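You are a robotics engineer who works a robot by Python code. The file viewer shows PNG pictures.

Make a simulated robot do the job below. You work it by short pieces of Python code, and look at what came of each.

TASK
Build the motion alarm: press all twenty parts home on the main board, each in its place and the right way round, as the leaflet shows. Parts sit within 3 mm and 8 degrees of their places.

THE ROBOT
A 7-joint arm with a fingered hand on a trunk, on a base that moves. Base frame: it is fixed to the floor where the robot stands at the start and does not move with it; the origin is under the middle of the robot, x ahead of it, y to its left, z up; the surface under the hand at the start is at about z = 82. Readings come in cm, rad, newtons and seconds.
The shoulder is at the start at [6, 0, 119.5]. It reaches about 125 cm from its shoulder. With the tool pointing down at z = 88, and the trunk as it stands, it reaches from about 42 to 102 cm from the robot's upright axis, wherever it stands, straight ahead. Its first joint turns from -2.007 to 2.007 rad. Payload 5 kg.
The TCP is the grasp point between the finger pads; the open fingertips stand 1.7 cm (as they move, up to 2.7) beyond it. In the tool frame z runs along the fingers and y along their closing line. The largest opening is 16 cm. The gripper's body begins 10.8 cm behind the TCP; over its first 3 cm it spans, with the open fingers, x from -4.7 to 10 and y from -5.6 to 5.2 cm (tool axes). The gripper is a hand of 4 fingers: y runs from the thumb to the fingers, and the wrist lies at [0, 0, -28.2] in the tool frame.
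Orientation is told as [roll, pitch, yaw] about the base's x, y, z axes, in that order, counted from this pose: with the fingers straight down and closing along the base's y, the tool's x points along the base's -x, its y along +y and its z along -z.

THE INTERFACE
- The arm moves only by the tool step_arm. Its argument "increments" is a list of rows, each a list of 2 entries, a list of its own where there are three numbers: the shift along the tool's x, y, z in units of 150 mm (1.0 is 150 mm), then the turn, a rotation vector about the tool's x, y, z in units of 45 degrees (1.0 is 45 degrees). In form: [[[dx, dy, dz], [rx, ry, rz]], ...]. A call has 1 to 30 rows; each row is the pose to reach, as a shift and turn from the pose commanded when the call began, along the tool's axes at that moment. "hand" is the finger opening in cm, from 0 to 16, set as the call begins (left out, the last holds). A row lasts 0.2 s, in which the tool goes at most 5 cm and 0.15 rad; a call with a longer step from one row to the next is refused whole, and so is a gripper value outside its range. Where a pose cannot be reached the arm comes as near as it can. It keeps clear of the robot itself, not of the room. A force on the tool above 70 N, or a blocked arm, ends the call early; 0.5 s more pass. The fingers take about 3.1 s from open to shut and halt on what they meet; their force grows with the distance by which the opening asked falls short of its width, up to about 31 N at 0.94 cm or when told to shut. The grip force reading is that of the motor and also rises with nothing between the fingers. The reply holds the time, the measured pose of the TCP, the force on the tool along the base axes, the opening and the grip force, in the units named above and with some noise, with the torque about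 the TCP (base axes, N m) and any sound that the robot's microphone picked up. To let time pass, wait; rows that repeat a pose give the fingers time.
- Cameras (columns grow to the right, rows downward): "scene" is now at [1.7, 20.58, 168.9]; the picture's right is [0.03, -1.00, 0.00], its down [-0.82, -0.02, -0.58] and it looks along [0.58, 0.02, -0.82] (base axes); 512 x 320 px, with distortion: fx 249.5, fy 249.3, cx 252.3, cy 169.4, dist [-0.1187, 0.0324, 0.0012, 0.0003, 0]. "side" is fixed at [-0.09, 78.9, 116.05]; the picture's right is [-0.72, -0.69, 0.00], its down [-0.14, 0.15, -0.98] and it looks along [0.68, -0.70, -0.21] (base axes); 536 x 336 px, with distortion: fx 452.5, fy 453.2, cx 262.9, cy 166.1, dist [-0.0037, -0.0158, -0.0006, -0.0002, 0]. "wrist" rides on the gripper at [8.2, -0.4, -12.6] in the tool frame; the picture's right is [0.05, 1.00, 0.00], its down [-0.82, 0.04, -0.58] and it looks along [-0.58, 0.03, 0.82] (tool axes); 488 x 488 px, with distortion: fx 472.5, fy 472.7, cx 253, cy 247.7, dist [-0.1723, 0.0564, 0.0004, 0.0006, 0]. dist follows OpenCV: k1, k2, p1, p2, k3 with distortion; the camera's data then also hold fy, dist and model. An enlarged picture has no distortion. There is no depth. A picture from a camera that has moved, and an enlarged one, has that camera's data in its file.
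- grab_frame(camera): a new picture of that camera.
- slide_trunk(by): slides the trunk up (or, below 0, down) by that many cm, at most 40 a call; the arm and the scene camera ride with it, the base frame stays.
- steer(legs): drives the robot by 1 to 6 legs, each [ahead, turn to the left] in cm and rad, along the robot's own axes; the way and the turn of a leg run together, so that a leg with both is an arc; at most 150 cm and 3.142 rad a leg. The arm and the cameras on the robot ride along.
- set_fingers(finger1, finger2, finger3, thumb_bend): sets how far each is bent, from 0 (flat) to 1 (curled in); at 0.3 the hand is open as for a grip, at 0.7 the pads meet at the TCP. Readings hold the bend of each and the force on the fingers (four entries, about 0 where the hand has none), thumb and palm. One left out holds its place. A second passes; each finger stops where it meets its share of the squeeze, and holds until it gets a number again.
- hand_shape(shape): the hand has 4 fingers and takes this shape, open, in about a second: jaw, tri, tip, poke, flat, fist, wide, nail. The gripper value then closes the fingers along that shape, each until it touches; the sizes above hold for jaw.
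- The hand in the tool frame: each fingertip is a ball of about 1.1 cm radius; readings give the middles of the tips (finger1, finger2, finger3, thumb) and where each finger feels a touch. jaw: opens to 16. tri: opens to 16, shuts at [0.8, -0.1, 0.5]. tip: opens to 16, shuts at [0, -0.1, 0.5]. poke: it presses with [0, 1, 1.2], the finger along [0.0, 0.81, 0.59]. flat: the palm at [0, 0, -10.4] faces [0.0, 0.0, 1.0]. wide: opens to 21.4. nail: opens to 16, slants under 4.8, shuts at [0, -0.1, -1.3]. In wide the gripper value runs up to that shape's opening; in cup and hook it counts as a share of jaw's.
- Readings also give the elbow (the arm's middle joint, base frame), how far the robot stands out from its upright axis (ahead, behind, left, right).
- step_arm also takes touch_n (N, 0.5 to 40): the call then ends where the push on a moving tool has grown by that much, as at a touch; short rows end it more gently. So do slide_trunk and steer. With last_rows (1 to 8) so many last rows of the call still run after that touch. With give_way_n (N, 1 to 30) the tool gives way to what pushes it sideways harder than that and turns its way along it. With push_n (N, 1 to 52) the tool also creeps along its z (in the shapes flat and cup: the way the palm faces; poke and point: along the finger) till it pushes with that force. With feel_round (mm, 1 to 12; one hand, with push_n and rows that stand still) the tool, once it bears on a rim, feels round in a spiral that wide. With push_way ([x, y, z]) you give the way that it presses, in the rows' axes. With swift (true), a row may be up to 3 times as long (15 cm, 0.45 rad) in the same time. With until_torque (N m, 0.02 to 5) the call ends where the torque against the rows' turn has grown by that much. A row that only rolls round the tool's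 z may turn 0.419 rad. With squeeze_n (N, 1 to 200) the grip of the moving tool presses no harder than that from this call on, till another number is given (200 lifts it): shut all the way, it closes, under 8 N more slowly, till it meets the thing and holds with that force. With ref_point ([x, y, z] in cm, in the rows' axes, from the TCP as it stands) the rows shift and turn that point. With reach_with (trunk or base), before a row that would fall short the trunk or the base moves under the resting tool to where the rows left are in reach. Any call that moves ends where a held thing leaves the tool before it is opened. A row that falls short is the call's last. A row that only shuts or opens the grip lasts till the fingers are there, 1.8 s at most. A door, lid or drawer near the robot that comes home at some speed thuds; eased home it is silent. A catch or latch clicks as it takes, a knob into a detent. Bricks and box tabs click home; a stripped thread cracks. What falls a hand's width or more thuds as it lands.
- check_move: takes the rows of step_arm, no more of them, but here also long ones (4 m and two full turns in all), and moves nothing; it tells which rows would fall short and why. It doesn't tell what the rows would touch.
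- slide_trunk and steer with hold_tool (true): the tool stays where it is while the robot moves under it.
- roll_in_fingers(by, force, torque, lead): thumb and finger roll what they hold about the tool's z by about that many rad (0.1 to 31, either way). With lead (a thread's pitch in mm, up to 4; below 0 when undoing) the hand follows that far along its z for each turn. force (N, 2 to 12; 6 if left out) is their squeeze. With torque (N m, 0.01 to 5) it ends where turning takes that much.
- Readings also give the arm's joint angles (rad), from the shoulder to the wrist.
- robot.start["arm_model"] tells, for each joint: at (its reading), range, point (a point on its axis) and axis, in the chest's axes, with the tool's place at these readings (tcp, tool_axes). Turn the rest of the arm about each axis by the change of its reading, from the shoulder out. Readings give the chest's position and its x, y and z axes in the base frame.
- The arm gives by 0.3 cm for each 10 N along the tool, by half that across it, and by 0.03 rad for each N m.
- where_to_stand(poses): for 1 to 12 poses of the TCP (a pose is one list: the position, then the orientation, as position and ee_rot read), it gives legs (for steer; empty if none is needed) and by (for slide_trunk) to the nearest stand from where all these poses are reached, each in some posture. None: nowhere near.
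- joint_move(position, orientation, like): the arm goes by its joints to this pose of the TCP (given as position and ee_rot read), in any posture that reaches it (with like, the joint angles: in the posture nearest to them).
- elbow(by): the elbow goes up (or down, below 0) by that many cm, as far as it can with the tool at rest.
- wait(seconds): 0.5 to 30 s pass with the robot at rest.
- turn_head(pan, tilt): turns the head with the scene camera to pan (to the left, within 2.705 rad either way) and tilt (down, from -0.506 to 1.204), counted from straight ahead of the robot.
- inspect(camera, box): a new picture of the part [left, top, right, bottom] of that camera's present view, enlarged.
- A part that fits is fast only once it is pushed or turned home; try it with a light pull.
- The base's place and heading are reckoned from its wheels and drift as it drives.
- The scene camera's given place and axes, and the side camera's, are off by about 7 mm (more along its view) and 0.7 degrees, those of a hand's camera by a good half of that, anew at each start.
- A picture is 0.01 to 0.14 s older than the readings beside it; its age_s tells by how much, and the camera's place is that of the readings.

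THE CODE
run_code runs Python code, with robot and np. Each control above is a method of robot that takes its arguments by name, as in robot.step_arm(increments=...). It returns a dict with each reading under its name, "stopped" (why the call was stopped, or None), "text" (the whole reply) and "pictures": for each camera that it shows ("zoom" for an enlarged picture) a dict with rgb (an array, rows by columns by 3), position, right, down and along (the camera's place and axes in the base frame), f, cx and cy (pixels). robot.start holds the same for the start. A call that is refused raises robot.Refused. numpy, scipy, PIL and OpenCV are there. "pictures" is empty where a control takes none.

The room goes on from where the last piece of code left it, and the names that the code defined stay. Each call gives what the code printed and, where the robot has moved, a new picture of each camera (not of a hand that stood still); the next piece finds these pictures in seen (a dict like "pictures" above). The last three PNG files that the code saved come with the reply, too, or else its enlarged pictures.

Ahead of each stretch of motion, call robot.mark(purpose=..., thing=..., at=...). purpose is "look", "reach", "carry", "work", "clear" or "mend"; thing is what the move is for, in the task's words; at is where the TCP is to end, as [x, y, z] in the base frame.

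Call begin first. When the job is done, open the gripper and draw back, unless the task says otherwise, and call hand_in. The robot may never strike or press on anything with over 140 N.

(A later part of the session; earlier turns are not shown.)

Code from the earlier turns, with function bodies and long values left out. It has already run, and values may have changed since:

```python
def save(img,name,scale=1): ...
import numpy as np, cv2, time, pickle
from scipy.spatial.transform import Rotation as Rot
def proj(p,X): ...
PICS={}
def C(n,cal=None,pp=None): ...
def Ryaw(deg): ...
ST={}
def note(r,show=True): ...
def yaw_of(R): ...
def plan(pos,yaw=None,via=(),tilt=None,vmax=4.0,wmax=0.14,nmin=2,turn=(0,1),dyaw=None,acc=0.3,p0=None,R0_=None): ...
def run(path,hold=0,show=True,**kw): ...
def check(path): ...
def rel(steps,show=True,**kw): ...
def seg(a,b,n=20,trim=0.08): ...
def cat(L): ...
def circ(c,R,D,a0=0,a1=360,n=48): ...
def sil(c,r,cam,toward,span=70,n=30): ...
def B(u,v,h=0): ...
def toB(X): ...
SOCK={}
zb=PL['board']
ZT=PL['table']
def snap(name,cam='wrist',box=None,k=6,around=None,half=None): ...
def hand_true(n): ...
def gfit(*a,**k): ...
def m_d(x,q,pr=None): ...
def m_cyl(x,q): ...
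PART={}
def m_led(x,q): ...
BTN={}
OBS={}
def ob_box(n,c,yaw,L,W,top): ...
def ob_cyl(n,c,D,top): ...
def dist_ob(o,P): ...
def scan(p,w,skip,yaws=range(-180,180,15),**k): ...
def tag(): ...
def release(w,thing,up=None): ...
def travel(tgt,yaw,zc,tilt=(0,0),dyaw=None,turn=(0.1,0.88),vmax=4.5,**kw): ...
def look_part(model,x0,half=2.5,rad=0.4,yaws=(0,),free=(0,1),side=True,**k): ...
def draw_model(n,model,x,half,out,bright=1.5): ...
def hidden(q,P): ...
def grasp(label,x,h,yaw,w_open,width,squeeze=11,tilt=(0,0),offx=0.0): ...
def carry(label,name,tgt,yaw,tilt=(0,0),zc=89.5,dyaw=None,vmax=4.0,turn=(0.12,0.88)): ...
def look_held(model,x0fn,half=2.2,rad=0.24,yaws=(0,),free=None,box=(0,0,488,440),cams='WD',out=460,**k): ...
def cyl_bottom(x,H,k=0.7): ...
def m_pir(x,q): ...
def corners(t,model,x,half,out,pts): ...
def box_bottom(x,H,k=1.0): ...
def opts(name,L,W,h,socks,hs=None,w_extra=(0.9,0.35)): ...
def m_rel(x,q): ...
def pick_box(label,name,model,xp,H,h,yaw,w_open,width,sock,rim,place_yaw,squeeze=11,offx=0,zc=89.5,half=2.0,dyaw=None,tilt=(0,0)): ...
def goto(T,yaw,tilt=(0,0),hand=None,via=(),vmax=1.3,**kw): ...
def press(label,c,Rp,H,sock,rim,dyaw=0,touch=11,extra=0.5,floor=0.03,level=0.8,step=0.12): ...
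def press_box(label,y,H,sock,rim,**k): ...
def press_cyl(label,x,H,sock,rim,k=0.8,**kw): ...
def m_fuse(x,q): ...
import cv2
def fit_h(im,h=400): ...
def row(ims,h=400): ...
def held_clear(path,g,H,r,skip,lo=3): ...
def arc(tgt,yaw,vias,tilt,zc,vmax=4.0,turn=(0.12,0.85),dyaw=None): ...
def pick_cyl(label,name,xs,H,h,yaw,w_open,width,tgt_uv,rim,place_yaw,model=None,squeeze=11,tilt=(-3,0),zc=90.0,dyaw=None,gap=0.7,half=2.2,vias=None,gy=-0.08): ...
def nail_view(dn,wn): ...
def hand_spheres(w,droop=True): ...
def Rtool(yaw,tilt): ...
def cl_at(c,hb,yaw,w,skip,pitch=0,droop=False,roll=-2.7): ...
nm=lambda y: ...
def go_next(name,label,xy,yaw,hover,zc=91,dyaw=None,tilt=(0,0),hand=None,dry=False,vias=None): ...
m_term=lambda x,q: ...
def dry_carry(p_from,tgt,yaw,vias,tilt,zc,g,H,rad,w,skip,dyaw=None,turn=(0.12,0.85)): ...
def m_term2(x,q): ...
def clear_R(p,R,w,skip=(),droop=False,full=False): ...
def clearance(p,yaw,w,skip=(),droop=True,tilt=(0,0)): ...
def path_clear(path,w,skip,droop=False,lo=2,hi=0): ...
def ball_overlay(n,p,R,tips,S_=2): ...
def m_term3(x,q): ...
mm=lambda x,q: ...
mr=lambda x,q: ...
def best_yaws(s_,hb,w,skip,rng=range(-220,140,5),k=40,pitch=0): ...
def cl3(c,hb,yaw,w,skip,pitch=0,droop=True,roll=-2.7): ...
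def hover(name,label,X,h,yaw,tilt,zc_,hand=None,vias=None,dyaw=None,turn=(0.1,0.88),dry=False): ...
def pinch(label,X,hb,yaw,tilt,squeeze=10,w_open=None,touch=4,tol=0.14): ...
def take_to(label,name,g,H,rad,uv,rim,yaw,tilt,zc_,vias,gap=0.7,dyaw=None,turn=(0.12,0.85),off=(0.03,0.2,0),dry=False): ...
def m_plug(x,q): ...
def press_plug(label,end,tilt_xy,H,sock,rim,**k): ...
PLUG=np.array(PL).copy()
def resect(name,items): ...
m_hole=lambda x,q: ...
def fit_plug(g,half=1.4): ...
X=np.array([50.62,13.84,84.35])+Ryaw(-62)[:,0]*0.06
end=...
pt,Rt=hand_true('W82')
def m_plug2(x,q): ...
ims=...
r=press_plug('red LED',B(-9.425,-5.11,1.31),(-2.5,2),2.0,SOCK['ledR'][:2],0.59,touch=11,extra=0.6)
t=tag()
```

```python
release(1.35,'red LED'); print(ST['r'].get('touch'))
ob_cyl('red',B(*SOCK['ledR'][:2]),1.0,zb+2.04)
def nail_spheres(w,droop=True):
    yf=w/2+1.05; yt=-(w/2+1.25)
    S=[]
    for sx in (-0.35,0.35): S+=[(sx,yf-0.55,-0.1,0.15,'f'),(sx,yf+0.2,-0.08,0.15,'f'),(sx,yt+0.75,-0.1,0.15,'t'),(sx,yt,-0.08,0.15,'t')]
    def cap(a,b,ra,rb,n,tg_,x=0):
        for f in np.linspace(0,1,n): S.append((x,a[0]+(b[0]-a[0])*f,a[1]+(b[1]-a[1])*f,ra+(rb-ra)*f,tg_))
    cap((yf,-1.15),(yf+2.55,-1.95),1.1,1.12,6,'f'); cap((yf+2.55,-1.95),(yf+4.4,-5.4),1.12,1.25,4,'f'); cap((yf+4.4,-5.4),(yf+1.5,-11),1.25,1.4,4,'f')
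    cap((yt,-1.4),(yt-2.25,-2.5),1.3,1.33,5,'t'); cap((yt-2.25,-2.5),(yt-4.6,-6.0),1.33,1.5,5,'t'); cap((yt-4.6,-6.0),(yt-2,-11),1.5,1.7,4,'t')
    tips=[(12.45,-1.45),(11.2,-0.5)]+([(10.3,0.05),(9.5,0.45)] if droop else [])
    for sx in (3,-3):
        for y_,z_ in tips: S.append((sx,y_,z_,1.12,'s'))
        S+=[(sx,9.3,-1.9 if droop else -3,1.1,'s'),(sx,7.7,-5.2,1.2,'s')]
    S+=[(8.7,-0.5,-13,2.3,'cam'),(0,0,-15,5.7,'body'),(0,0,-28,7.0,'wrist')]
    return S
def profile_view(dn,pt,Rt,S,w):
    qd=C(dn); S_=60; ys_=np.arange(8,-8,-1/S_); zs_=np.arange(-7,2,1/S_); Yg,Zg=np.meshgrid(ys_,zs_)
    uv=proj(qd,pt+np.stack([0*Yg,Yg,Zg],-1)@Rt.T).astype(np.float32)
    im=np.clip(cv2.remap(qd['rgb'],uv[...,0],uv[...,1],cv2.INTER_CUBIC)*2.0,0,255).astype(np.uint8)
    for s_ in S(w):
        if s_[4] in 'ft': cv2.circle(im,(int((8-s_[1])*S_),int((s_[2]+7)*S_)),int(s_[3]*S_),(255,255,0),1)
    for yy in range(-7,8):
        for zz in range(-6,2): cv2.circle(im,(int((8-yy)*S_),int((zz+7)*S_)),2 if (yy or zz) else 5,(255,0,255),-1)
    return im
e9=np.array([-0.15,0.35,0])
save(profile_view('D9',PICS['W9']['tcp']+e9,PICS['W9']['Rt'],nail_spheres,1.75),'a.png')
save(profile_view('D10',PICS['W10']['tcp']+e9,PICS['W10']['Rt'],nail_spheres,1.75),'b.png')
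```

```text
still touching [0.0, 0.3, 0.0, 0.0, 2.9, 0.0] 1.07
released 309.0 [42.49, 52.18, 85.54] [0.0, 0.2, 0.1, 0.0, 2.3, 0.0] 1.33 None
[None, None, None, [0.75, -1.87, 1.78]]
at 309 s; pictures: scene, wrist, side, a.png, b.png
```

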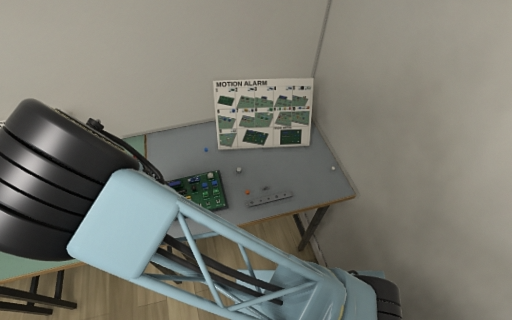

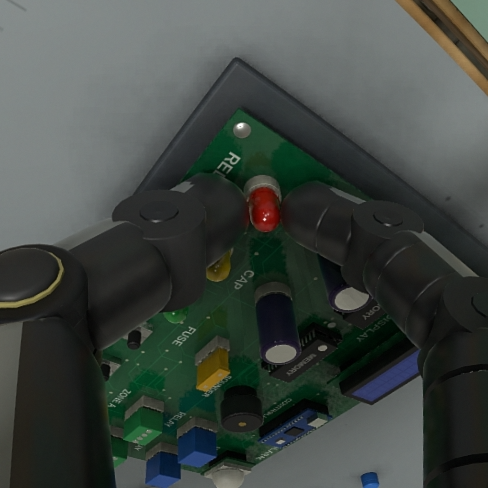

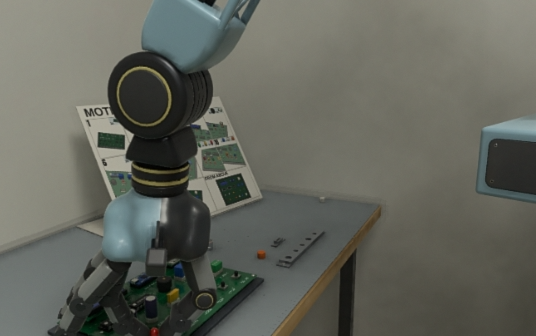

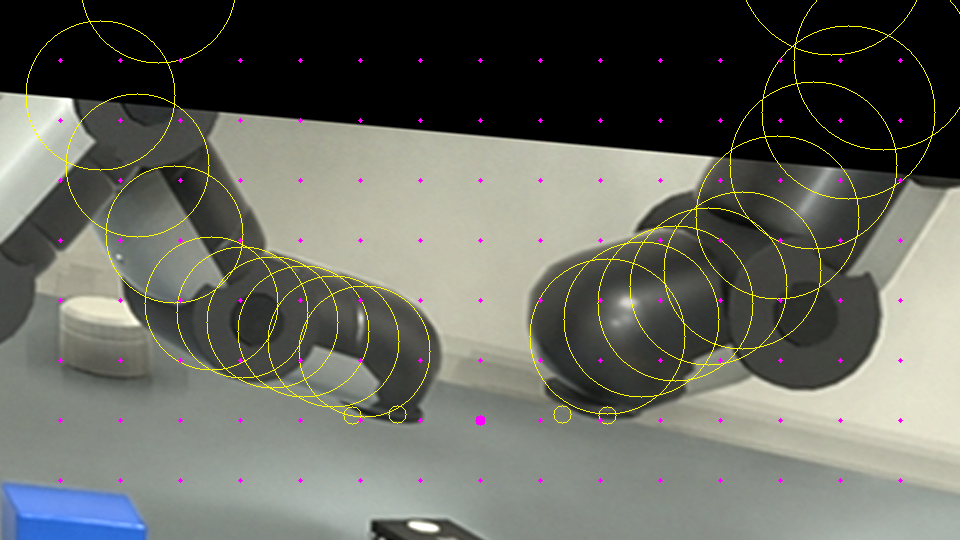

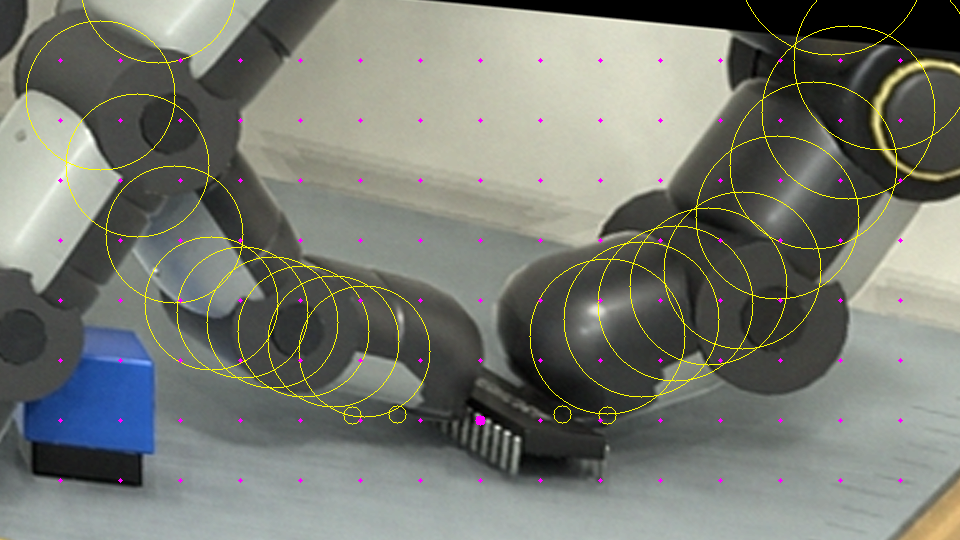

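```python
tip_spheres=hand_spheres
def nail_spheres(w,droop=True):
    yf=w/2+1.05; yt=-(w/2+1.25)
    S=[]
    for sx in (-0.4,0.4): S+=[(sx,yf-0.7,-0.1,0.13,'f'),(sx,yf+0.2,-0.1,0.13,'f'),(sx,yt+0.8,-0.4,0.15,'t'),(sx,yt,-0.18,0.15,'t')]
    def cap(a,b,ra,rb,n,tg_,x=0):
        for f in np.linspace(0,1,n): S.append((x,a[0]+(b[0]-a[0])*f,a[1]+(b[1]-a[1])*f,ra+(rb-ra)*f,tg_))
    cap((yf,-1.15),(yf+2.6,-1.95),1.1,1.12,6,'f'); cap((yf+2.6,-1.95),(yf+4.4,-5.4),1.12,1.25,4,'f'); cap((yf+4.4,-5.4),(yf+1.5,-11),1.25,1.4,4,'f')
    cap((yt,-1.4),(yt-2.5,-2.3),1.3,1.33,6,'t'); cap((yt-2.5,-2.3),(yt-4.9,-5.8),1.33,1.5,5,'t'); cap((yt-4.9,-5.8),(yt-2,-11),1.5,1.7,4,'t')
    tips=[(12.45,-1.45)]+([(11.2,-0.5),(10.3,0.05),(9.5,0.45)] if droop else [])
    for sx in (3,-3):
        for y_,z_ in tips: S.append((sx,y_,z_,1.1,'s'))
        S+=[(sx,9.3,-1.9 if droop else -3,1.1,'s'),(sx,7.7,-5.2,1.2,'s')]
    S+=[(8.7,-0.5,-13,2.3,'cam'),(0,0,-15,5.7,'body'),(0,0,-28,7.0,'wrist')]
    return S
hand_spheres=nail_spheres
def cn(c,h,yaw,w,skip,tilt=(-2,0),droop=True):
    R=Rtool(yaw,tilt); return clear_R(np.array([c[0],c[1],h])-R@[0,-0.15,0],R,w,skip,droop)
print({k:PART[k].round(2).tolist() for k in ('blue','white','orange','knob')})
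for n in ('blue','white','orange','knob'):
    for pc in ((0,-12) if n=='white' else (0,)):
        print(n,pc,' '.join(f'{yw}:{cn(PART[n],ZT+0.1,yw,2.4 if n!="knob" else 3,[n],(-2,pc),False)[0]}' for yw in range(-120,180,15)))
def place_scan(b_,others,w=1.1,h=0.37,pc=0):
    for o_ in others: ob_cyl('tmp'+o_,B(*BTN[o_][:2]),1.48,zb+1.45)
    res=[(yw,)+cn(B(*BTN[b_][:2]),zb+h,yw,w,['s_'+b_,'st_'+b_],(-2,pc)) for yw in range(-30,200,5)]
    for o_ in others: OBS.pop('tmp'+o_)
    print(b_,others,pc,[(a,c,d) for a,c,d in res if c>0.05])
place_scan('test',[],pc=-12); place_scan('test',['stop'],pc=-12); place_scan('stop',[]); place_scan('stop',['test']); place_scan('arm',['test']); place_scan('delay',['stop'],w=1.7,h=0.9)
```

```text
{'blue': [75.08, 41.88, 83.08, 1.47, 1.45, 1.0], 'white': [66.46, -14.37, 83.08, 1.49, 1.29, 1.08], 'orange': [53.49, 22.38, 83.09, 1.47, 1.43, 1.01], 'knob': [63.86, 26.42, 83.69, 2.07, 2.1, 1.6]}
blue 0 -120:-1.1 -105:-0.15 -90:2.52 -75:3.41 -60:3.33 -45:2.89 -30:1.98 -15:0.92 0:-0.17 15:-1.14 30:-1.5 45:-1.13 60:0.21 75:0.33 90:-0.04 105:0.07 120:-0.04 135:-1.62 150:-1.25 165:0.49
white 0 -120:-8.48 -105:-6.44 -90:-3.78 -75:-3.16 -60:-3.37 -45:-3.57 -30:-3.75 -15:-3.97 0:-4.76 15:-5.08 30:-4.88 45:-4.2 60:-5.02 75:-6.3 90:-7.04 105:-7.2 120:-6.77 135:-5.85 150:-8.05 165:-9.52
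white -12 -120:-8.19 -105:-6.08 -90:-3.38 -75:-0.26 -60:1.07 -45:-0.14 -30:-1.89 -15:-3.35 0:-4.42 15:-5.04 30:-5.31 45:-6.66 60:-7.76 75:-8.56 90:-9.43 105:-9.71 120:-9.22 135:-8.0 150:-8.27 165:-9.68
orange 0 -120:0.33 -105:-0.01 -90:-0.16 -75:-0.19 -60:-0.17 -45:-0.1 -30:-0.78 -15:-0.71 0:-1.1 15:-0.75 30:-0.71 45:-0.71 60:0.2 75:0.17 90:0.0 105:-0.02 120:-0.01 135:0.1 150:0.3 165:0.11
knob 0 -120:-0.03 -105:-0.76 -90:-0.74 -75:-0.82 -60:-0.64 -45:0.29 -30:1.9 -15:1.14 0:-0.8 15:-0.71 30:-1.1 45:-0.71 60:-0.71 75:-0.71 90:0.56 105:0.77 120:0.53 135:0.19 150:0.35 165:0.52
test [] -12 [(105, 0.23, 'tA/t'), (110, 0.51, 'tA/t'), (115, 0.61, 'board/t'), (120, 0.61, 'board/t'), (125, 0.61, 'board/t'), (130, 0.36, 'fuse/t')]
test ['stop'] -12 [(105, 0.23, 'tA/t'), (110, 0.51, 'tA/t'), (115, 0.61, 'board/t'), (120, 0.61, 'board/t'), (125, 0.61, 'board/t'), (130, 0.36, 'fuse/t')]
stop [] 0 [(155, 0.27, 'tA/t'), (160, 0.5, 'tA/t'), (165, 0.42, 'st_test/t'), (170, 0.25, 'st_test/t'), (175, 0.09, 'st_test/t')]
stop ['test'] 0 [(155, 0.15, 'tmptest/t')]
arm ['test'] 0 [(65, 0.39, 'tmptest/t'), (70, 0.51, 'fuse/t'), (75, 0.24, 'fuse/t')]
delay ['stop'] 0 [(60, 0.37, 'mat/s'), (65, 0.24, 'tB/t'), (165, 0.13, 'tA/t'), (170, 0.28, 'tmpstop/t'), (175, 0.11, 'tmpstop/t')]
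at 309 s; pictures: none, as the robot has not moved
```

```python
p0=ST['p']; T1=B(-6.5,-8,7.0)
pa=plan(T1,-42,via=[[p0[0],p0[1],89.5]],tilt=(-2,-7),turn=(0.3,1),vmax=3.0)
hand_spheres=tip_spheres; print([clear_R(p_,R_,1.35,['red']) for p_,R_ in pa]); hand_spheres=nail_spheres
TLW=(-2,-12); R_=Rtool(-60,TLW); tgt=np.array([PART['white'][0],PART['white'][1]-0.1,ZT+2.9])-R_@[0,-0.15,0]
robot.mark(purpose='reach',thing='white button cap',at=tgt.tolist())
r=run(pa)
r=note(robot.hand_shape(shape='nail'))
p0=ST['p']
pa=plan(tgt,-60,via=[[58,10,91],[65.3,-11.5,89]],tilt=TLW,turn=(0.05,0.7),vmax=4.7,acc=0.22)
print(len(pa),[(i,clear_R(p_,R2,max(2.4,16-i*1.0),['white'])) for i,(p_,R2) in enumerate(pa)]); check(pa)
```

```text
[(0.67, 'yellow/t'), (1.74, 'cap2/f'), (2.89, 'yellow/f'), (3.19, 'yellow/f')]
t 310.3 p [41.17, 48.5, 90.63] rpy [  2.23  -6.82 -41.6 ] F [0.0, 1.0, -0.2] T [-0.01, 0.01, 0.02] w 1.38 g 0.0 ff [0.0, 0.0, 0.0, 0.0, 0.1, 0.1] tips [0.05, 1.69, 0.65] [0.04, -1.9, 0.4] stop None {"joints allow a turn about the tool's z of": [2.094, -4.014]}
t 311.2 p [41.17, 48.45, 90.59] rpy [  2.23  -6.82 -41.6 ] F [-0.8, 0.1, 0.0] T [-0.02, -0.01, 0.0] w 15.96 g 0.1 ff [0.1, 0.0, 0.1, 0.1, 0.0, 0.1] tips [-0.02, 8.94, 0.67] [0.0, -8.65, 0.55] stop None {}
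19 [(0, (3.99, 'cap2/f')), (1, (3.95, 'cap2/f')), (2, (3.95, 'cap1/f')), (3, (5.07, 'cap1/s')), (4, (5.46, 'relA/f')), (5, (5.28, 'relB/f')), (6, (5.49, 'relB/s')), (7, (5.98, 'relB/s')), (8, (7.48, 'knob/s')), (9, (7.2, 'knob/s')), (10, (7.46, 'rack/t')), (11, (7.43, 'rack/t')), (12, (8.59, 'leaflet/s')), (13, (7.43, 'leaflet/s')), (14, (6.1, 'leaflet/s')), (15, (4.96, 'leaflet/s')), (16, (2.59, 'rightwall/body')), (17, (1.33, 'rightwall/body')), (18, (0.97, 'rightwall/body'))]
every row is in reach
fingertips at the last pose, as now bent (base frame): [[75.4, -5.6, 86.5], [74.0, -10.3, 84.8], [78.1, -10.8, 87.5], [58.7, -19.0, 84.3]]
at 311 s; pictures: scene, wrist, side
```

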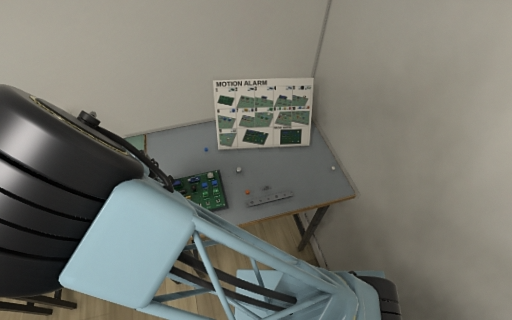

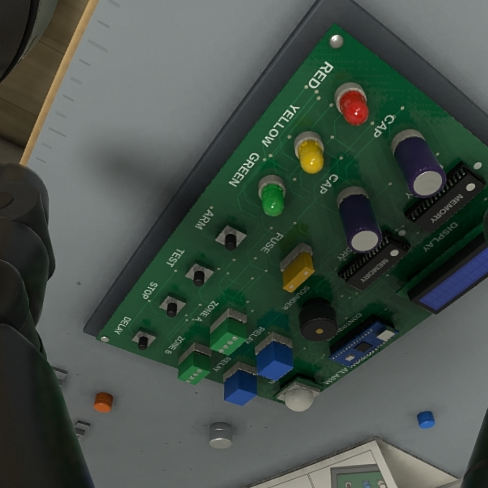

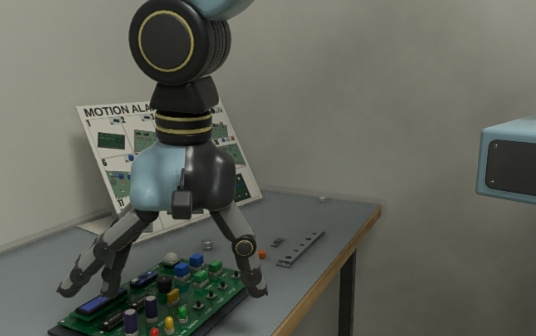

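```python
snap('Sx','scene',box=[305,130,365,205]); snap('Dx','side',box=[280,170,390,240]); ims=[]
for nme in ('Sx','Dx'):
    qd=C(nme); im=np.clip(qd['rgb']*1.4,0,255).astype(np.uint8)
    for s_ in np.arange(-20,20,0.8):
        for z_,col in ((ZT,(255,0,255)),):
            uv=proj(qd,np.array([65+s_*0.957,-18.8+s_*0.289,z_])); cv2.circle(im,(int(uv[0]),int(uv[1])),1,col,-1)
    for P_ in m_cyl([*PART['white'][:3],1.46,1.46,1.0,0,0],qd)[0] if False else []: pass
    uv=proj(qd,PART['white'][:3]); cv2.circle(im,(int(uv[0]),int(uv[1])),2,(255,0,0),-1); ims.append(im)
save(row(ims,600),'a.png')
```

```text
at 311 s; pictures: a.png
```

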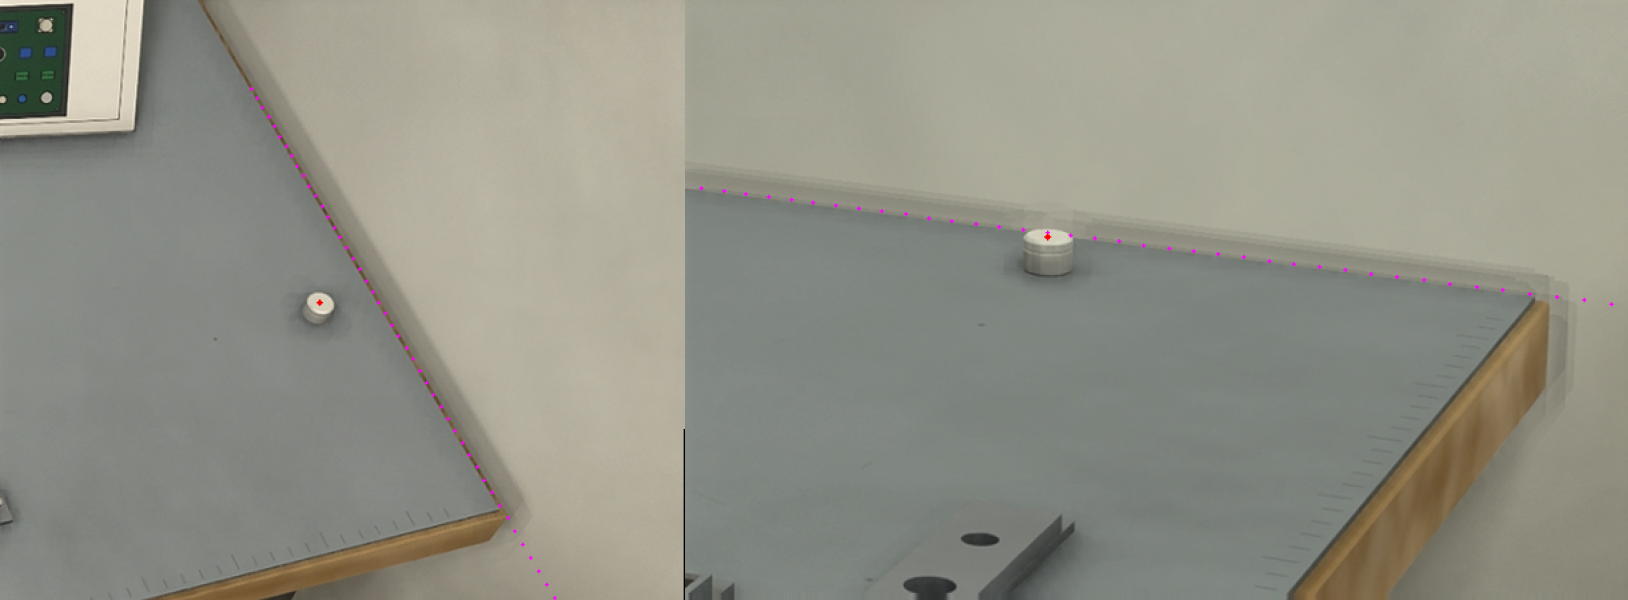

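```python
robot.mark(purpose='reach',thing='white button cap',at=tgt.tolist())
r=run(pa,hold=1,hand=2.6)
CAPD=[1.36,1.46,1.0]
xs=look_part(m_cyl,[PART['white'][0]+0.1,PART['white'][1]-0.3,ZT+1.0,*CAPD,0,0],half=1.8,rad=0.5,free=(0,1,3,4,5))
```

```text
t 315.6 p [66.23, -14.63, 85.33] rpy [  1.95 -11.8  -60.45] F [0.1, -0.7, -1.3] T [0.05, 0.0, 0.0] w 2.57 g 0.0 ff [0.0, 0.0, 0.1, 0.1, 0.0, 0.0] tips [0.04, 2.32, -1.18] [0.02, -2.62, -1.4] stop None {"joints allow a turn about the tool's z of": [4.712, -3.316]}
fit [ 66.748 -14.637  83.092   1.327   1.518   1.072   0.      0.   ] inliers [0.85]
in tool [0.2  0.37 2.26] vs map [0.19 0.03 0.  ]
at 316 s; pictures: scene, wrist, side, a.png
```

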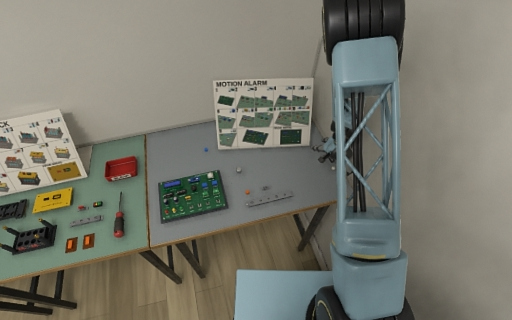

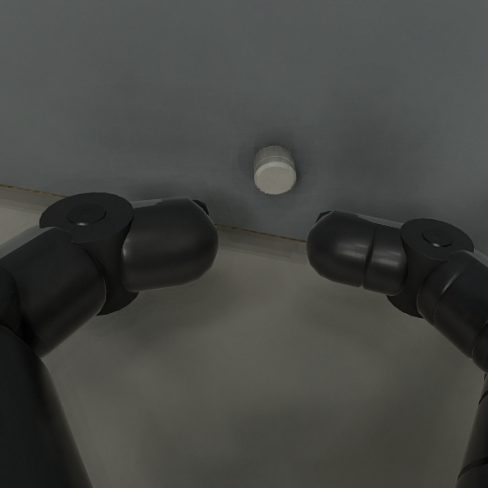

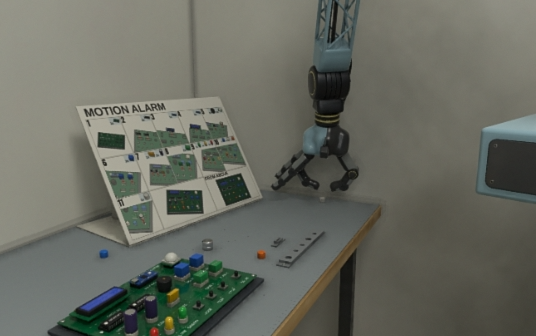

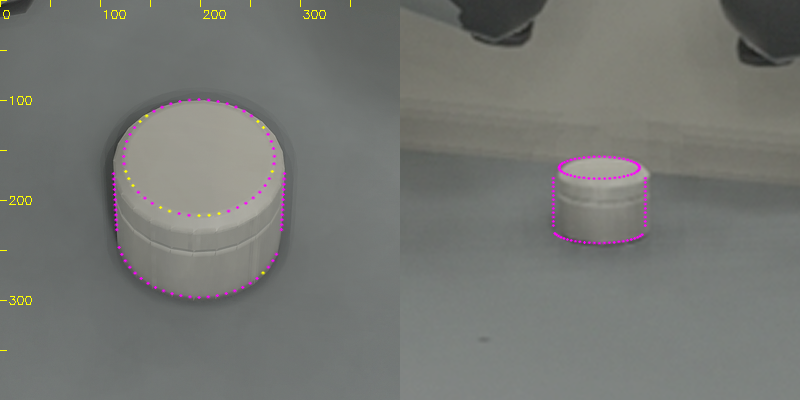

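```python
def m_cap(x,q):
    """x: top middle, flat top diameter, body diameter, height, tilt x, tilt y"""
    c=np.array(x[:3]); R=Rot.from_euler('xy',x[6:8],degrees=True).as_matrix(); ax=R[:,2]
    d=q['position']-c; h=d-ax*(d@ax); L=np.linalg.norm(h); h/=L; s=np.cross(ax,h); Rq=np.stack([h,s,ax],1); r=x[4]/2; k=min(0.9,r/L)
    o=[circ(c,Rq,x[3],0,360,48),circ(c-ax*x[5],Rq,x[4]-0.04,-70,70,28)]
    for sg in (1,-1):
        e=r*(h*k+sg*s*np.sqrt(1-k*k)); o.append(seg(c+e-ax*0.15,c+e-ax*(x[5]-0.05),12))
    return cat(o)
ims=[]
for nme in ('W67','W65'):
    try:
        xo=gfit([nme,'D0'],m_cap,[*PART['orange'][:3],1.33,1.5,1.03,0,0],axes=(0,1,2),rad=0.15,free=[0,1,2,3,4,5],show=ims,out=300,half=1.5); break
    except Exception as e: print(e)
xw=gfit(['W84'],m_cap,[*xs[:3],*xo[3:6],0,0],rad=0.1,free=[0,1,2],show=ims,out=300,half=1.5); print('white, by size',(xw[:3]-xs[:3]).round(2))
xw2=gfit(['W84'],m_cap,[*xs[:3],*xo[3:6],0,0],rad=0.1,free=[0,1,3,4,5],show=ims,out=300,half=1.5)
save(row(ims,300),'b.png')
t=tag(); snap('D'+t,'side',around=ST['p']-[0,0,1],half=5)
save(ball_overlay('D'+t,ST['p']+PART['white'][:3]-[*xs[:2],PART['white'][2]],ST['R'],np.array(ST['r']['fingertips'])),'c.png')
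```

```text
fit [53.493 22.411 83.173  1.314  1.493  1.093  0.     0.   ] inliers [0.97, 0.66]
fit [ 66.642 -14.499  83.307   1.314   1.493   1.093   0.      0.   ] inliers [0.86]
white, by size [-0.11  0.14  0.21]
fit [ 66.749 -14.636  83.092   1.327   1.519   1.103   0.      0.   ] inliers [0.84]
at 316 s; pictures: b.png, c.png
```

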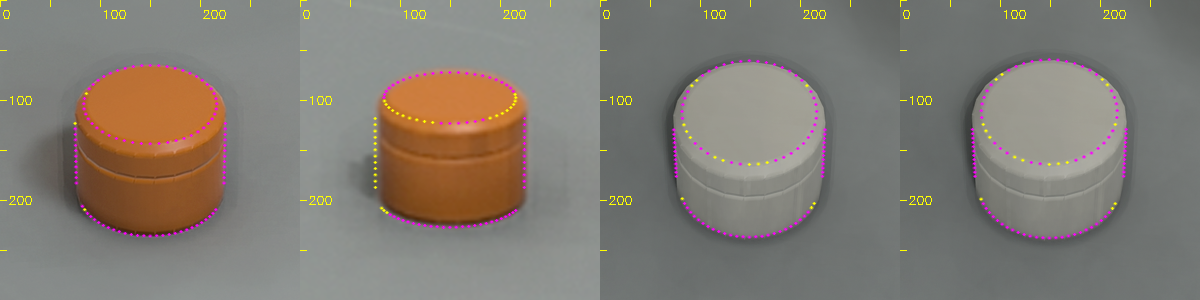

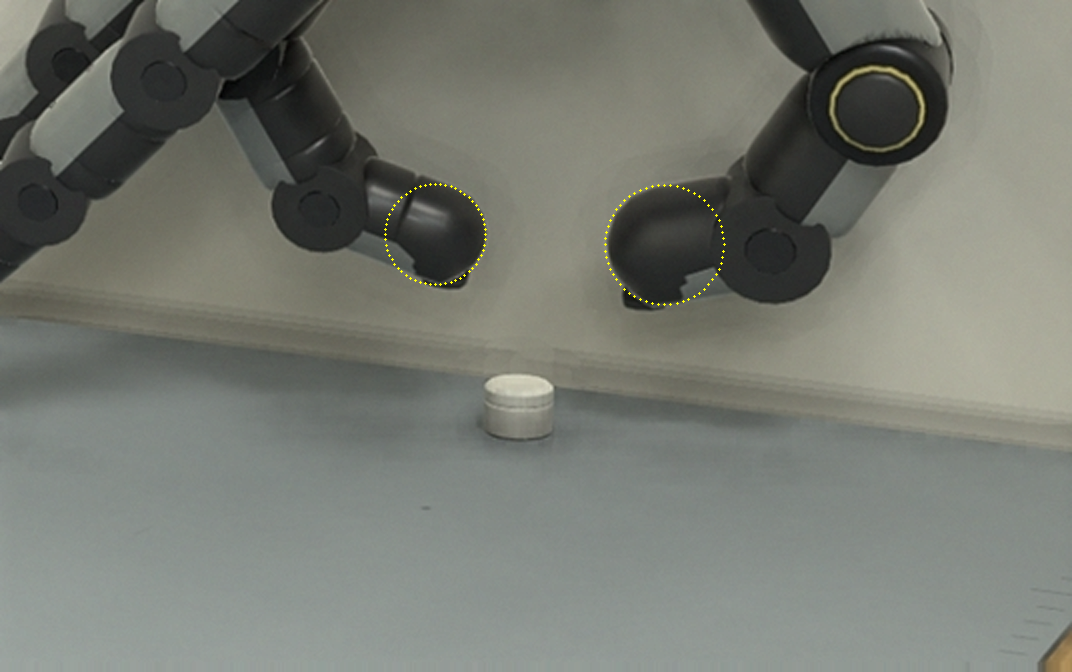

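```python
CAPD=[1.32,1.5,1.09]
def nail_down(label,X,hb,yaw,tilt,w_open=None,xoff=0.06):
    """ball middles hb above the table, on the part's middle line"""
    R=Rtool(yaw,tilt); T=np.array([X[0],X[1],ZT+hb])-R@[0,-0.12,-1.28]+Ryaw(yaw)[:,0]*xoff
    robot.mark(purpose='reach',thing=label,at=T.tolist()); kw={} if w_open is None else {'hand':w_open}
    r=goto(T,yaw,tilt=tilt,via=[[T[0],T[1],T[2]+1.5]],touch_n=2.5,show=False,**kw); e=T-ST['p']
    print('t',r['clock'],'TCP h',round(ST['p'][2]-ZT,2),'short by',e.round(2),'in tool',(e@ST['R']).round(2),r['finger forces'],r['ft_force'],r['stopped']); return T
def nail_look(X,dims,half=1.8):
    t=tag(); snap('W'+t,around=X,half=half+0.5); ims=[]
    x=gfit(['W'+t],m_cap,[*X,*dims,0,0],rad=0.3,free=[0,1],show=ims,out=400,half=half,bright=1.5)
    snap('D'+t,'side',around=X,half=4); ims.append(np.clip(C('D'+t)['rgb']*1.4,0,255).astype(np.uint8))
    mid=ST['p']+ST['R']@[0,-0.12,-1.28]; d=(x[:3]-mid)@Ryaw(yaw_of(ST['R'])); print('part top from the pads middle (level axes)',d.round(2)); save(row(ims,400),'a.png'); return x,d
X=np.array([66.70,-14.58,ZT+1.09])
T=nail_down('white button cap',X,1.42,-60,TLW)
x,d=nail_look(X,CAPD)
```

```text
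t 317.3 TCP h 0.09 short by [ 0.14 -0.1   0.09] in tool [-0.16  0.07 -0.05] [0.0, 0.1, 0.0, 0.0, 0.0, 0.0] [-0.2, -0.5, -0.5] None
fit [ 66.502 -14.433  83.182   1.32    1.5     1.09    0.      0.   ] inliers [0.83]
part top from the pads middle (level axes) [ 0.02 -0.03  0.25]
at 317 s; pictures: scene, wrist, side, a.png
```

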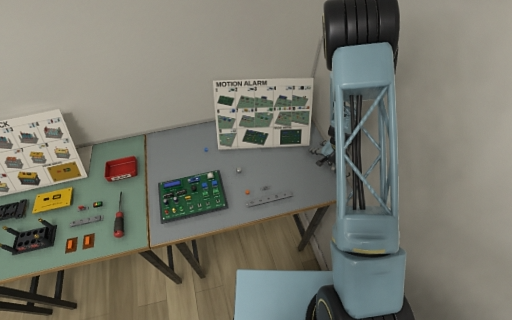

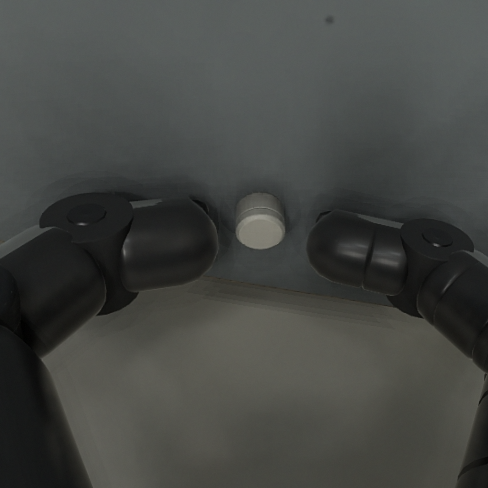

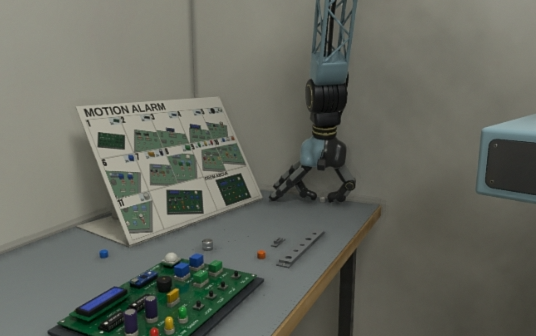

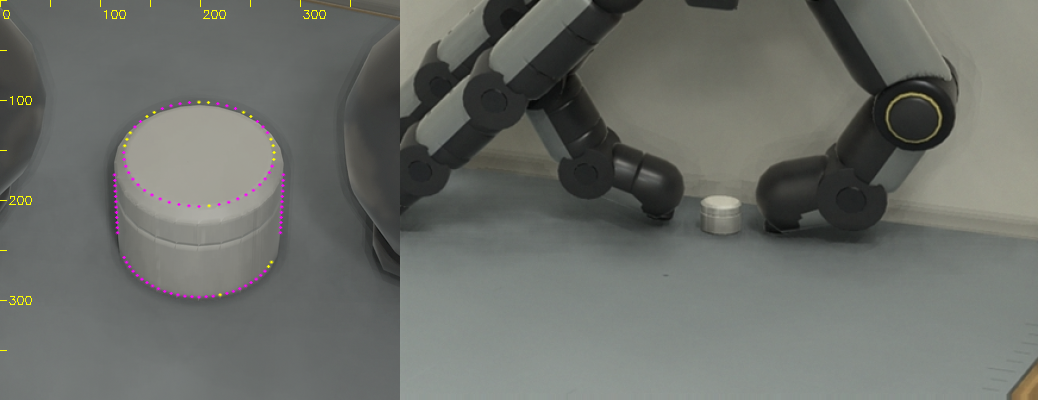

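```python
ims=[]; xw=gfit(['W86'],m_cap,x,rad=0.04,free=[0,1,2],show=ims,out=400,half=1.5,bright=1.5); mid=ST['p']+ST['R']@[0,-0.12,-1.28]
print('by size',((xw[:3]-mid)@Ryaw(-60)).round(2))
xd=gfit(['D0'],m_cap,[*PART['white'][:2],ZT+1.09,*CAPD,0,0],axes=(0,2),rad=0.2,free=[0,2],show=ims,out=400,half=1.5)
qd=C('D86'); save(row([ball_overlay('D86',ST['p']+xd[:3]-xw[:3],ST['R'],np.array(ST['r']['fingertips'])),ims[0]],600),'a.png')
save(ball_overlay('D86',ST['p']+xd[:3]-x[:3],ST['R'],np.array(ST['r']['fingertips'])),'b.png')
```

```text
fit [ 66.528 -14.469  83.131   1.32    1.5     1.09    0.      0.   ] inliers [0.8]
by size [-0.03 -0.03  0.3 ]
fit [ 66.458 -14.371  83.129   1.32    1.5     1.09    0.      0.   ] inliers [0.57]
at 317 s; pictures: a.png, b.png
```

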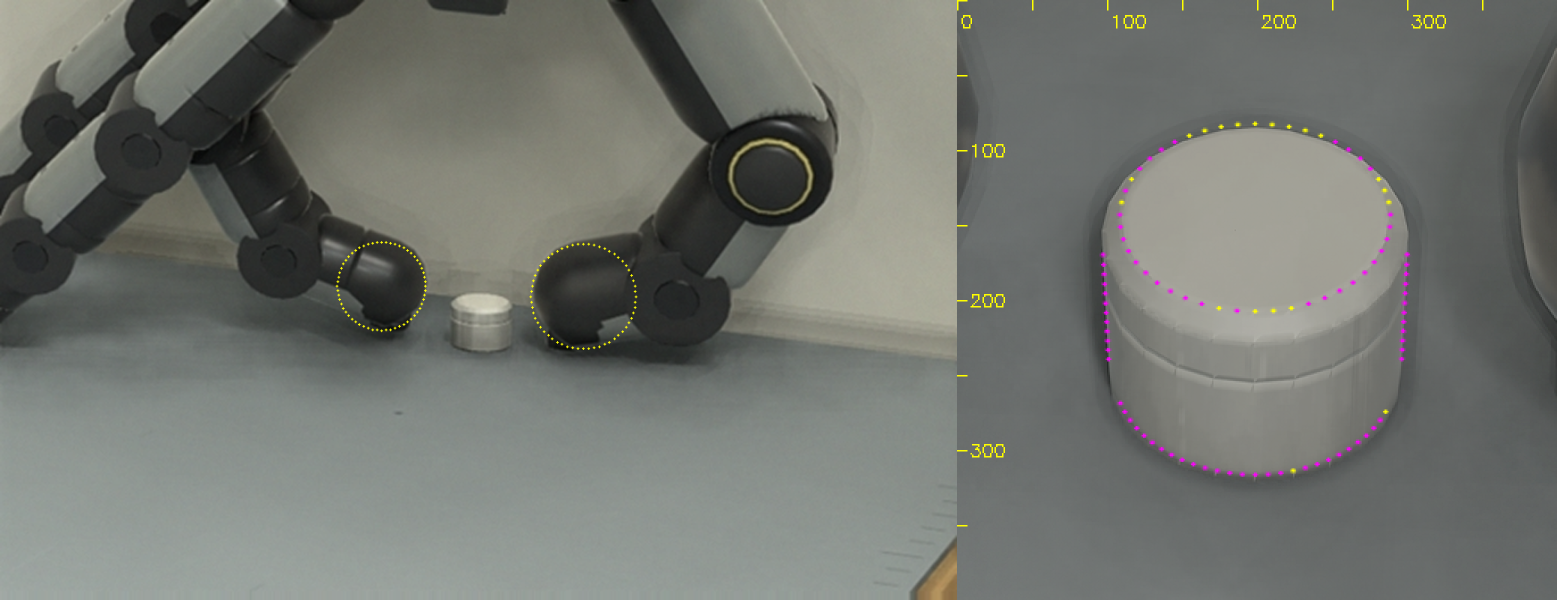

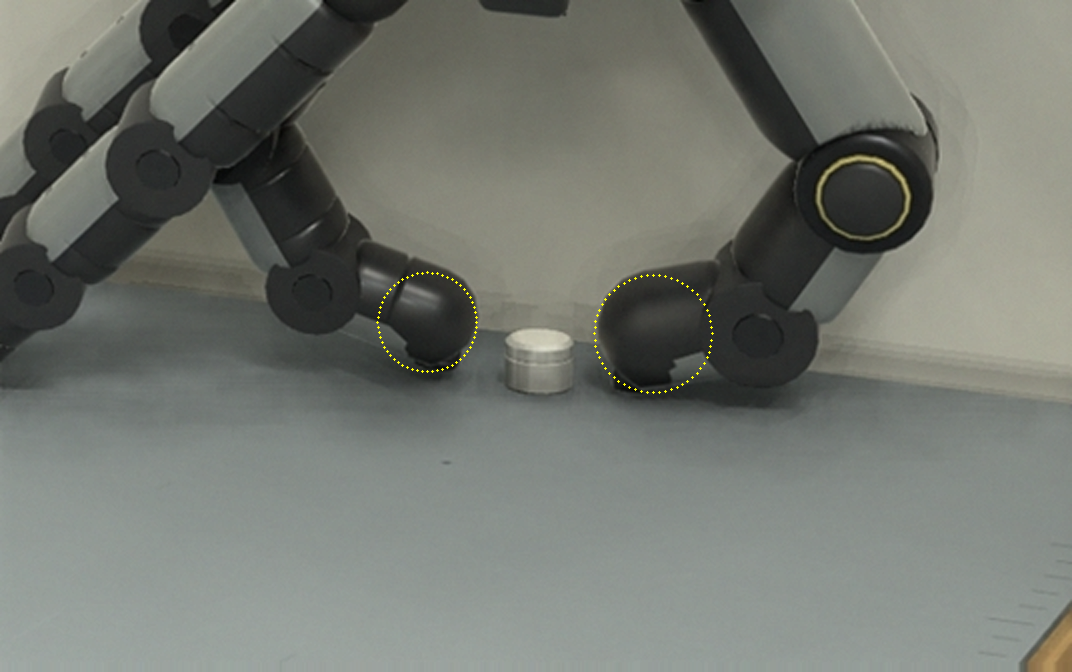

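```python
def nail_close(d=(0,0,0),squeeze=8):
    d=np.asarray(d,float)
    r=rel([d,d] if d.any() else [d],hand=0,squeeze_n=squeeze)
    if min(r['finger forces'][1],r['finger forces'][4])<0.55*squeeze: r=rel([[0,0,0]])
    return min(r['finger forces'][1],r['finger forces'][4])>3
ok=nail_close(Ryaw(-60)[:,0]*0.04+[0,0,-0.1],8)
x,d=nail_look(x[:3],CAPD)
```

```text
t 318.2 p [66.81, -14.62, 82.1] rpy [  1.95 -11.8  -60.45] F [0.2, 0.0, 1.1] T [0.03, -0.02, -0.02] w 1.23 g 2.5 ff [0.2, 1.2, 0.0, 0.0, 1.1, 0.0] tips [0.05, 1.68, -1.12] [0.02, -1.91, -1.31] stop None {'touch': [None, [0.09, 0.67, -0.9], None, [0.01, -0.74, -0.82]], "joints allow a turn about the tool's z of": [4.712, -3.491]}
t 318.9 p [67.07, -14.46, 82.16] rpy [  2.29 -12.26 -60.5 ] F [0.4, 1.9, 3.6] T [0.27, -0.27, -0.03] w 0.92 g 5.0 ff [3.3, 3.4, 0.0, 0.0, 3.7, 0.0] tips [-0.05, 1.41, -1.12] [0.0, -1.77, -1.47] stop None {'mean force': [0.66, 0.04, 1.48], 'touch': [[3.12, 11.69, 0.02], [0.13, 0.64, -0.82], None, [0.07, -0.95, -1.05]], "joints allow a turn about the tool's z of": [4.712, -3.491]}
fit [ 66.738 -14.395  83.182   1.32    1.5     1.09    0.      0.   ] inliers [0.48]
part top from the pads middle (level axes) [-0.05 -0.09  0.22]
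at 319 s; pictures: scene, wrist, side, a.png
```

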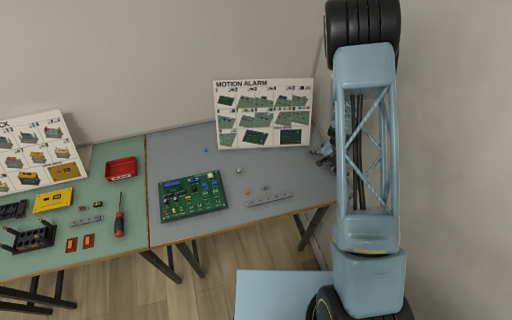

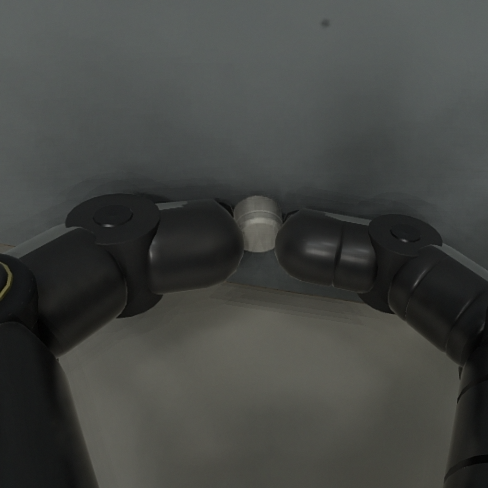

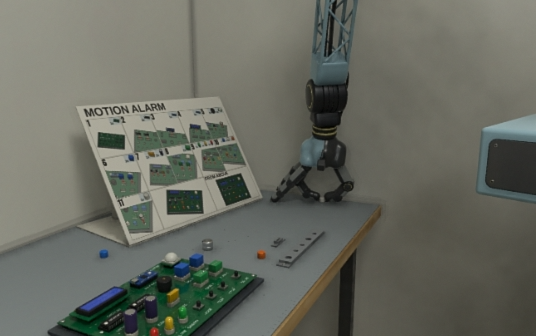

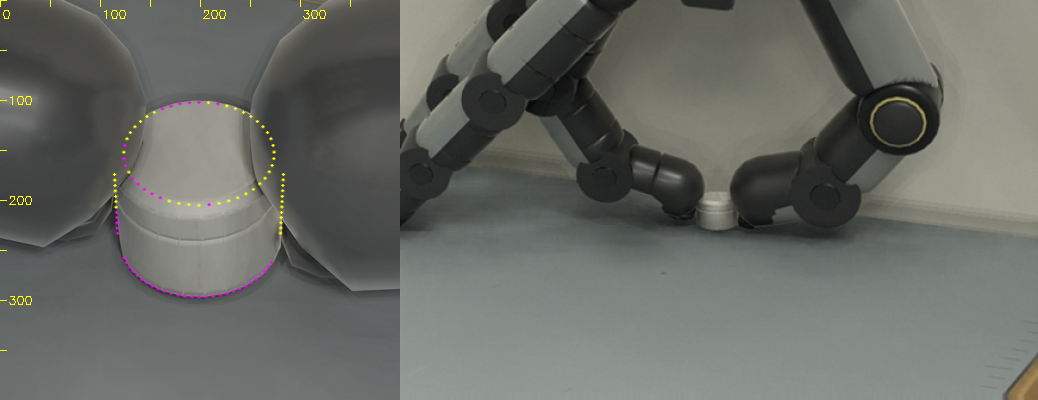

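```python
g=(x[:3]-ST['p'])@ST['R']; print(g.round(2))
def plan_cap(name,g,H,b_,yaw,tilt,vias,dyaw=None,turn=(0.12,0.88),gap=0.55,off=(0,0.2,0),rad=0.75,vmax=4.2,up=2.5,acc=0.2):
    R=Rtool(yaw,tilt); tgt=B(*BTN[b_][:2],1.04+gap+H)-R@g-np.array(off); p0=ST['p']
    pa=plan(tgt,yaw,via=[[p0[0],p0[1],p0[2]+up]]+[list(v) for v in vias],tilt=tilt,dyaw=dyaw,turn=turn,vmax=vmax,wmax=0.147,acc=acc)
    cs=[clear_R(p_,R_,1.0,[name],i>2) for i,(p_,R_) in enumerate(pa)]
    print('rows',len(pa),'held',held_clear(pa,g,H+0.3-rad,rad,[name,'board','mat'],lo=2),'first',np.round([p_-p0 for p_,_ in pa[:4]],1).tolist()); print([(i,round(yaw_of(pa[i][1])),c) for i,c in enumerate(cs) if c[0]<2])
    return pa,tgt
pa,tgt=plan_cap('white',g,1.09,'test',118,TLW,[[63,-6,87],[47,25,88],B(2.9,-6.5,4.5)],dyaw=178,turn=(0.08,0.92)); check(pa[:30])
```

```text
[-0.   -0.22 -1.06]
rows 32 held (0.59, 'st_test', 31) first [[-0.0, 0.0, 0.2], [-0.0, 0.1, 0.7], [-0.2, 0.5, 1.6], [-0.7, 1.4, 2.4]]
[(0, -61, (0.83, 'rightwall/body')), (1, -61, (0.94, 'rightwall/body')), (2, -61, (1.39, 'rightwall/body')), (29, 118, (1.53, 'st_test/t')), (30, 118, (1.05, 'st_test/t')), (31, 118, (0.9, 'st_test/t'))]
every row is in reach
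fingertips at the last pose, as now bent (base frame): [[36.6, 31.5, 86.5], [44.4, 39.0, 87.1], [34.2, 36.9, 87.5], [47.3, 40.5, 87.2]]
at 319 s; pictures: scene, wrist, side
```

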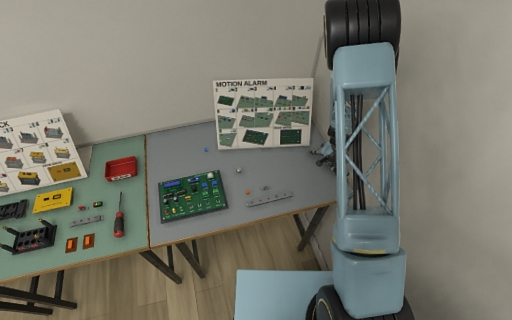

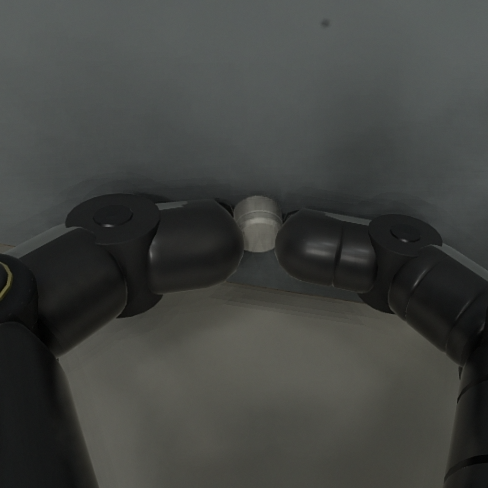

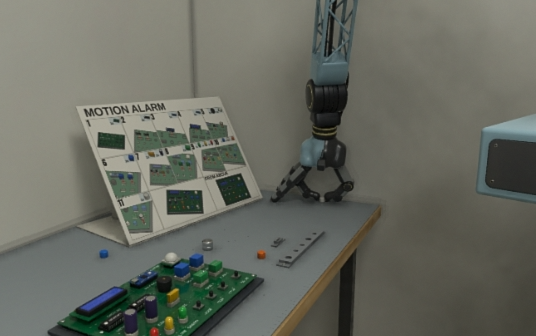

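```python
robot.mark(purpose='carry',thing='white button cap',at=tgt.tolist())
r=rel([[0,0,0.3],[0,0.1,0.8],[0,0.2,1.3]])
if not r['stopped'] and min(r['finger forces'][1],r['finger forces'][4])>3 and r['gripper_width']>0.6:
    pa,tgt=plan_cap('white',g,1.09,'test',118,TLW,[[63,-6,87],[47,25,88],B(2.9,-6.5,4.5)],dyaw=178,turn=(0.04,0.94),up=0.8,acc=0.18)
    r=run(pa,hold=1 if len(pa)<30 else 0)
    if not r['stopped']:
        x=look_held(m_cap,lambda pt,Rt:[*(pt+Rt@g),*CAPD,0,0],free=[0,1,2,6,7],half=1.8,rad=0.2); print(BTN['test'])
```

```text
t 320.0 p [66.86, -14.42, 83.34] rpy [  2.18 -12.26 -60.56] F [0.1, -0.3, -0.3] T [0.0, -0.01, 0.03] w 0.68 g 8.1 ff [0.1, 6.4, 0.1, 0.0, 6.2, 0.1] tips [-0.02, 1.29, -1.2] [0.0, -1.77, -1.47] stop None {'touch': [None, [0.3, 0.62, -0.4], None, [0.09, -0.91, -0.3]], "joints allow a turn about the tool's z of": [4.712, -3.491]}
rows 29 held (0.59, 'st_test', 28) first [[-0.0, 0.1, 0.2], [-0.3, 0.6, 0.7], [-0.7, 1.6, 1.2], [-1.4, 3.1, 1.8]]
[(0, -61, (1.02, 'rightwall/body')), (1, -61, (1.58, 'rightwall/body')), (26, 118, (1.7, 'st_test/t')), (27, 118, (1.09, 'st_test/t')), (28, 118, (0.9, 'st_test/t'))]
t 326.2 p [45.93, 40.15, 85.22] rpy [  2.01 -12.03 117.8 ] F [0.2, -0.1, -0.3] T [-0.01, 0.0, 0.0] w 0.63 g 8.1 ff [0.0, 7.4, 0.0, 0.1, 6.6, 0.1] tips [-0.02, 1.29, -1.2] [0.0, -1.77, -1.47] stop None {'touch': [None, [0.29, 0.49, -0.33], None, [0.11, -0.88, -0.38]], "joints allow a turn about the tool's z of": [6.283, -1.047]}
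located W88 609 rms 0.0077 span [19.9  8.7] [-0.0224  0.1458  0.0802  0.0011  0.0047 -0.0004]
fit [45.9   40.402 86.087  1.32   1.5    1.09  -0.688  3.492] inliers [0.11, 0.71]
tag 88 in board [ 2.65  -5.786  2.4  ] in tool [-0.26 -0.12 -0.79] tcp err [-0.11  0.1   0.04]
[ 2.7809665  -5.38804179  1.03772972  0.56815345  0.37592599  1.23475284]
at 326 s; pictures: scene, wrist, side, a.png
```

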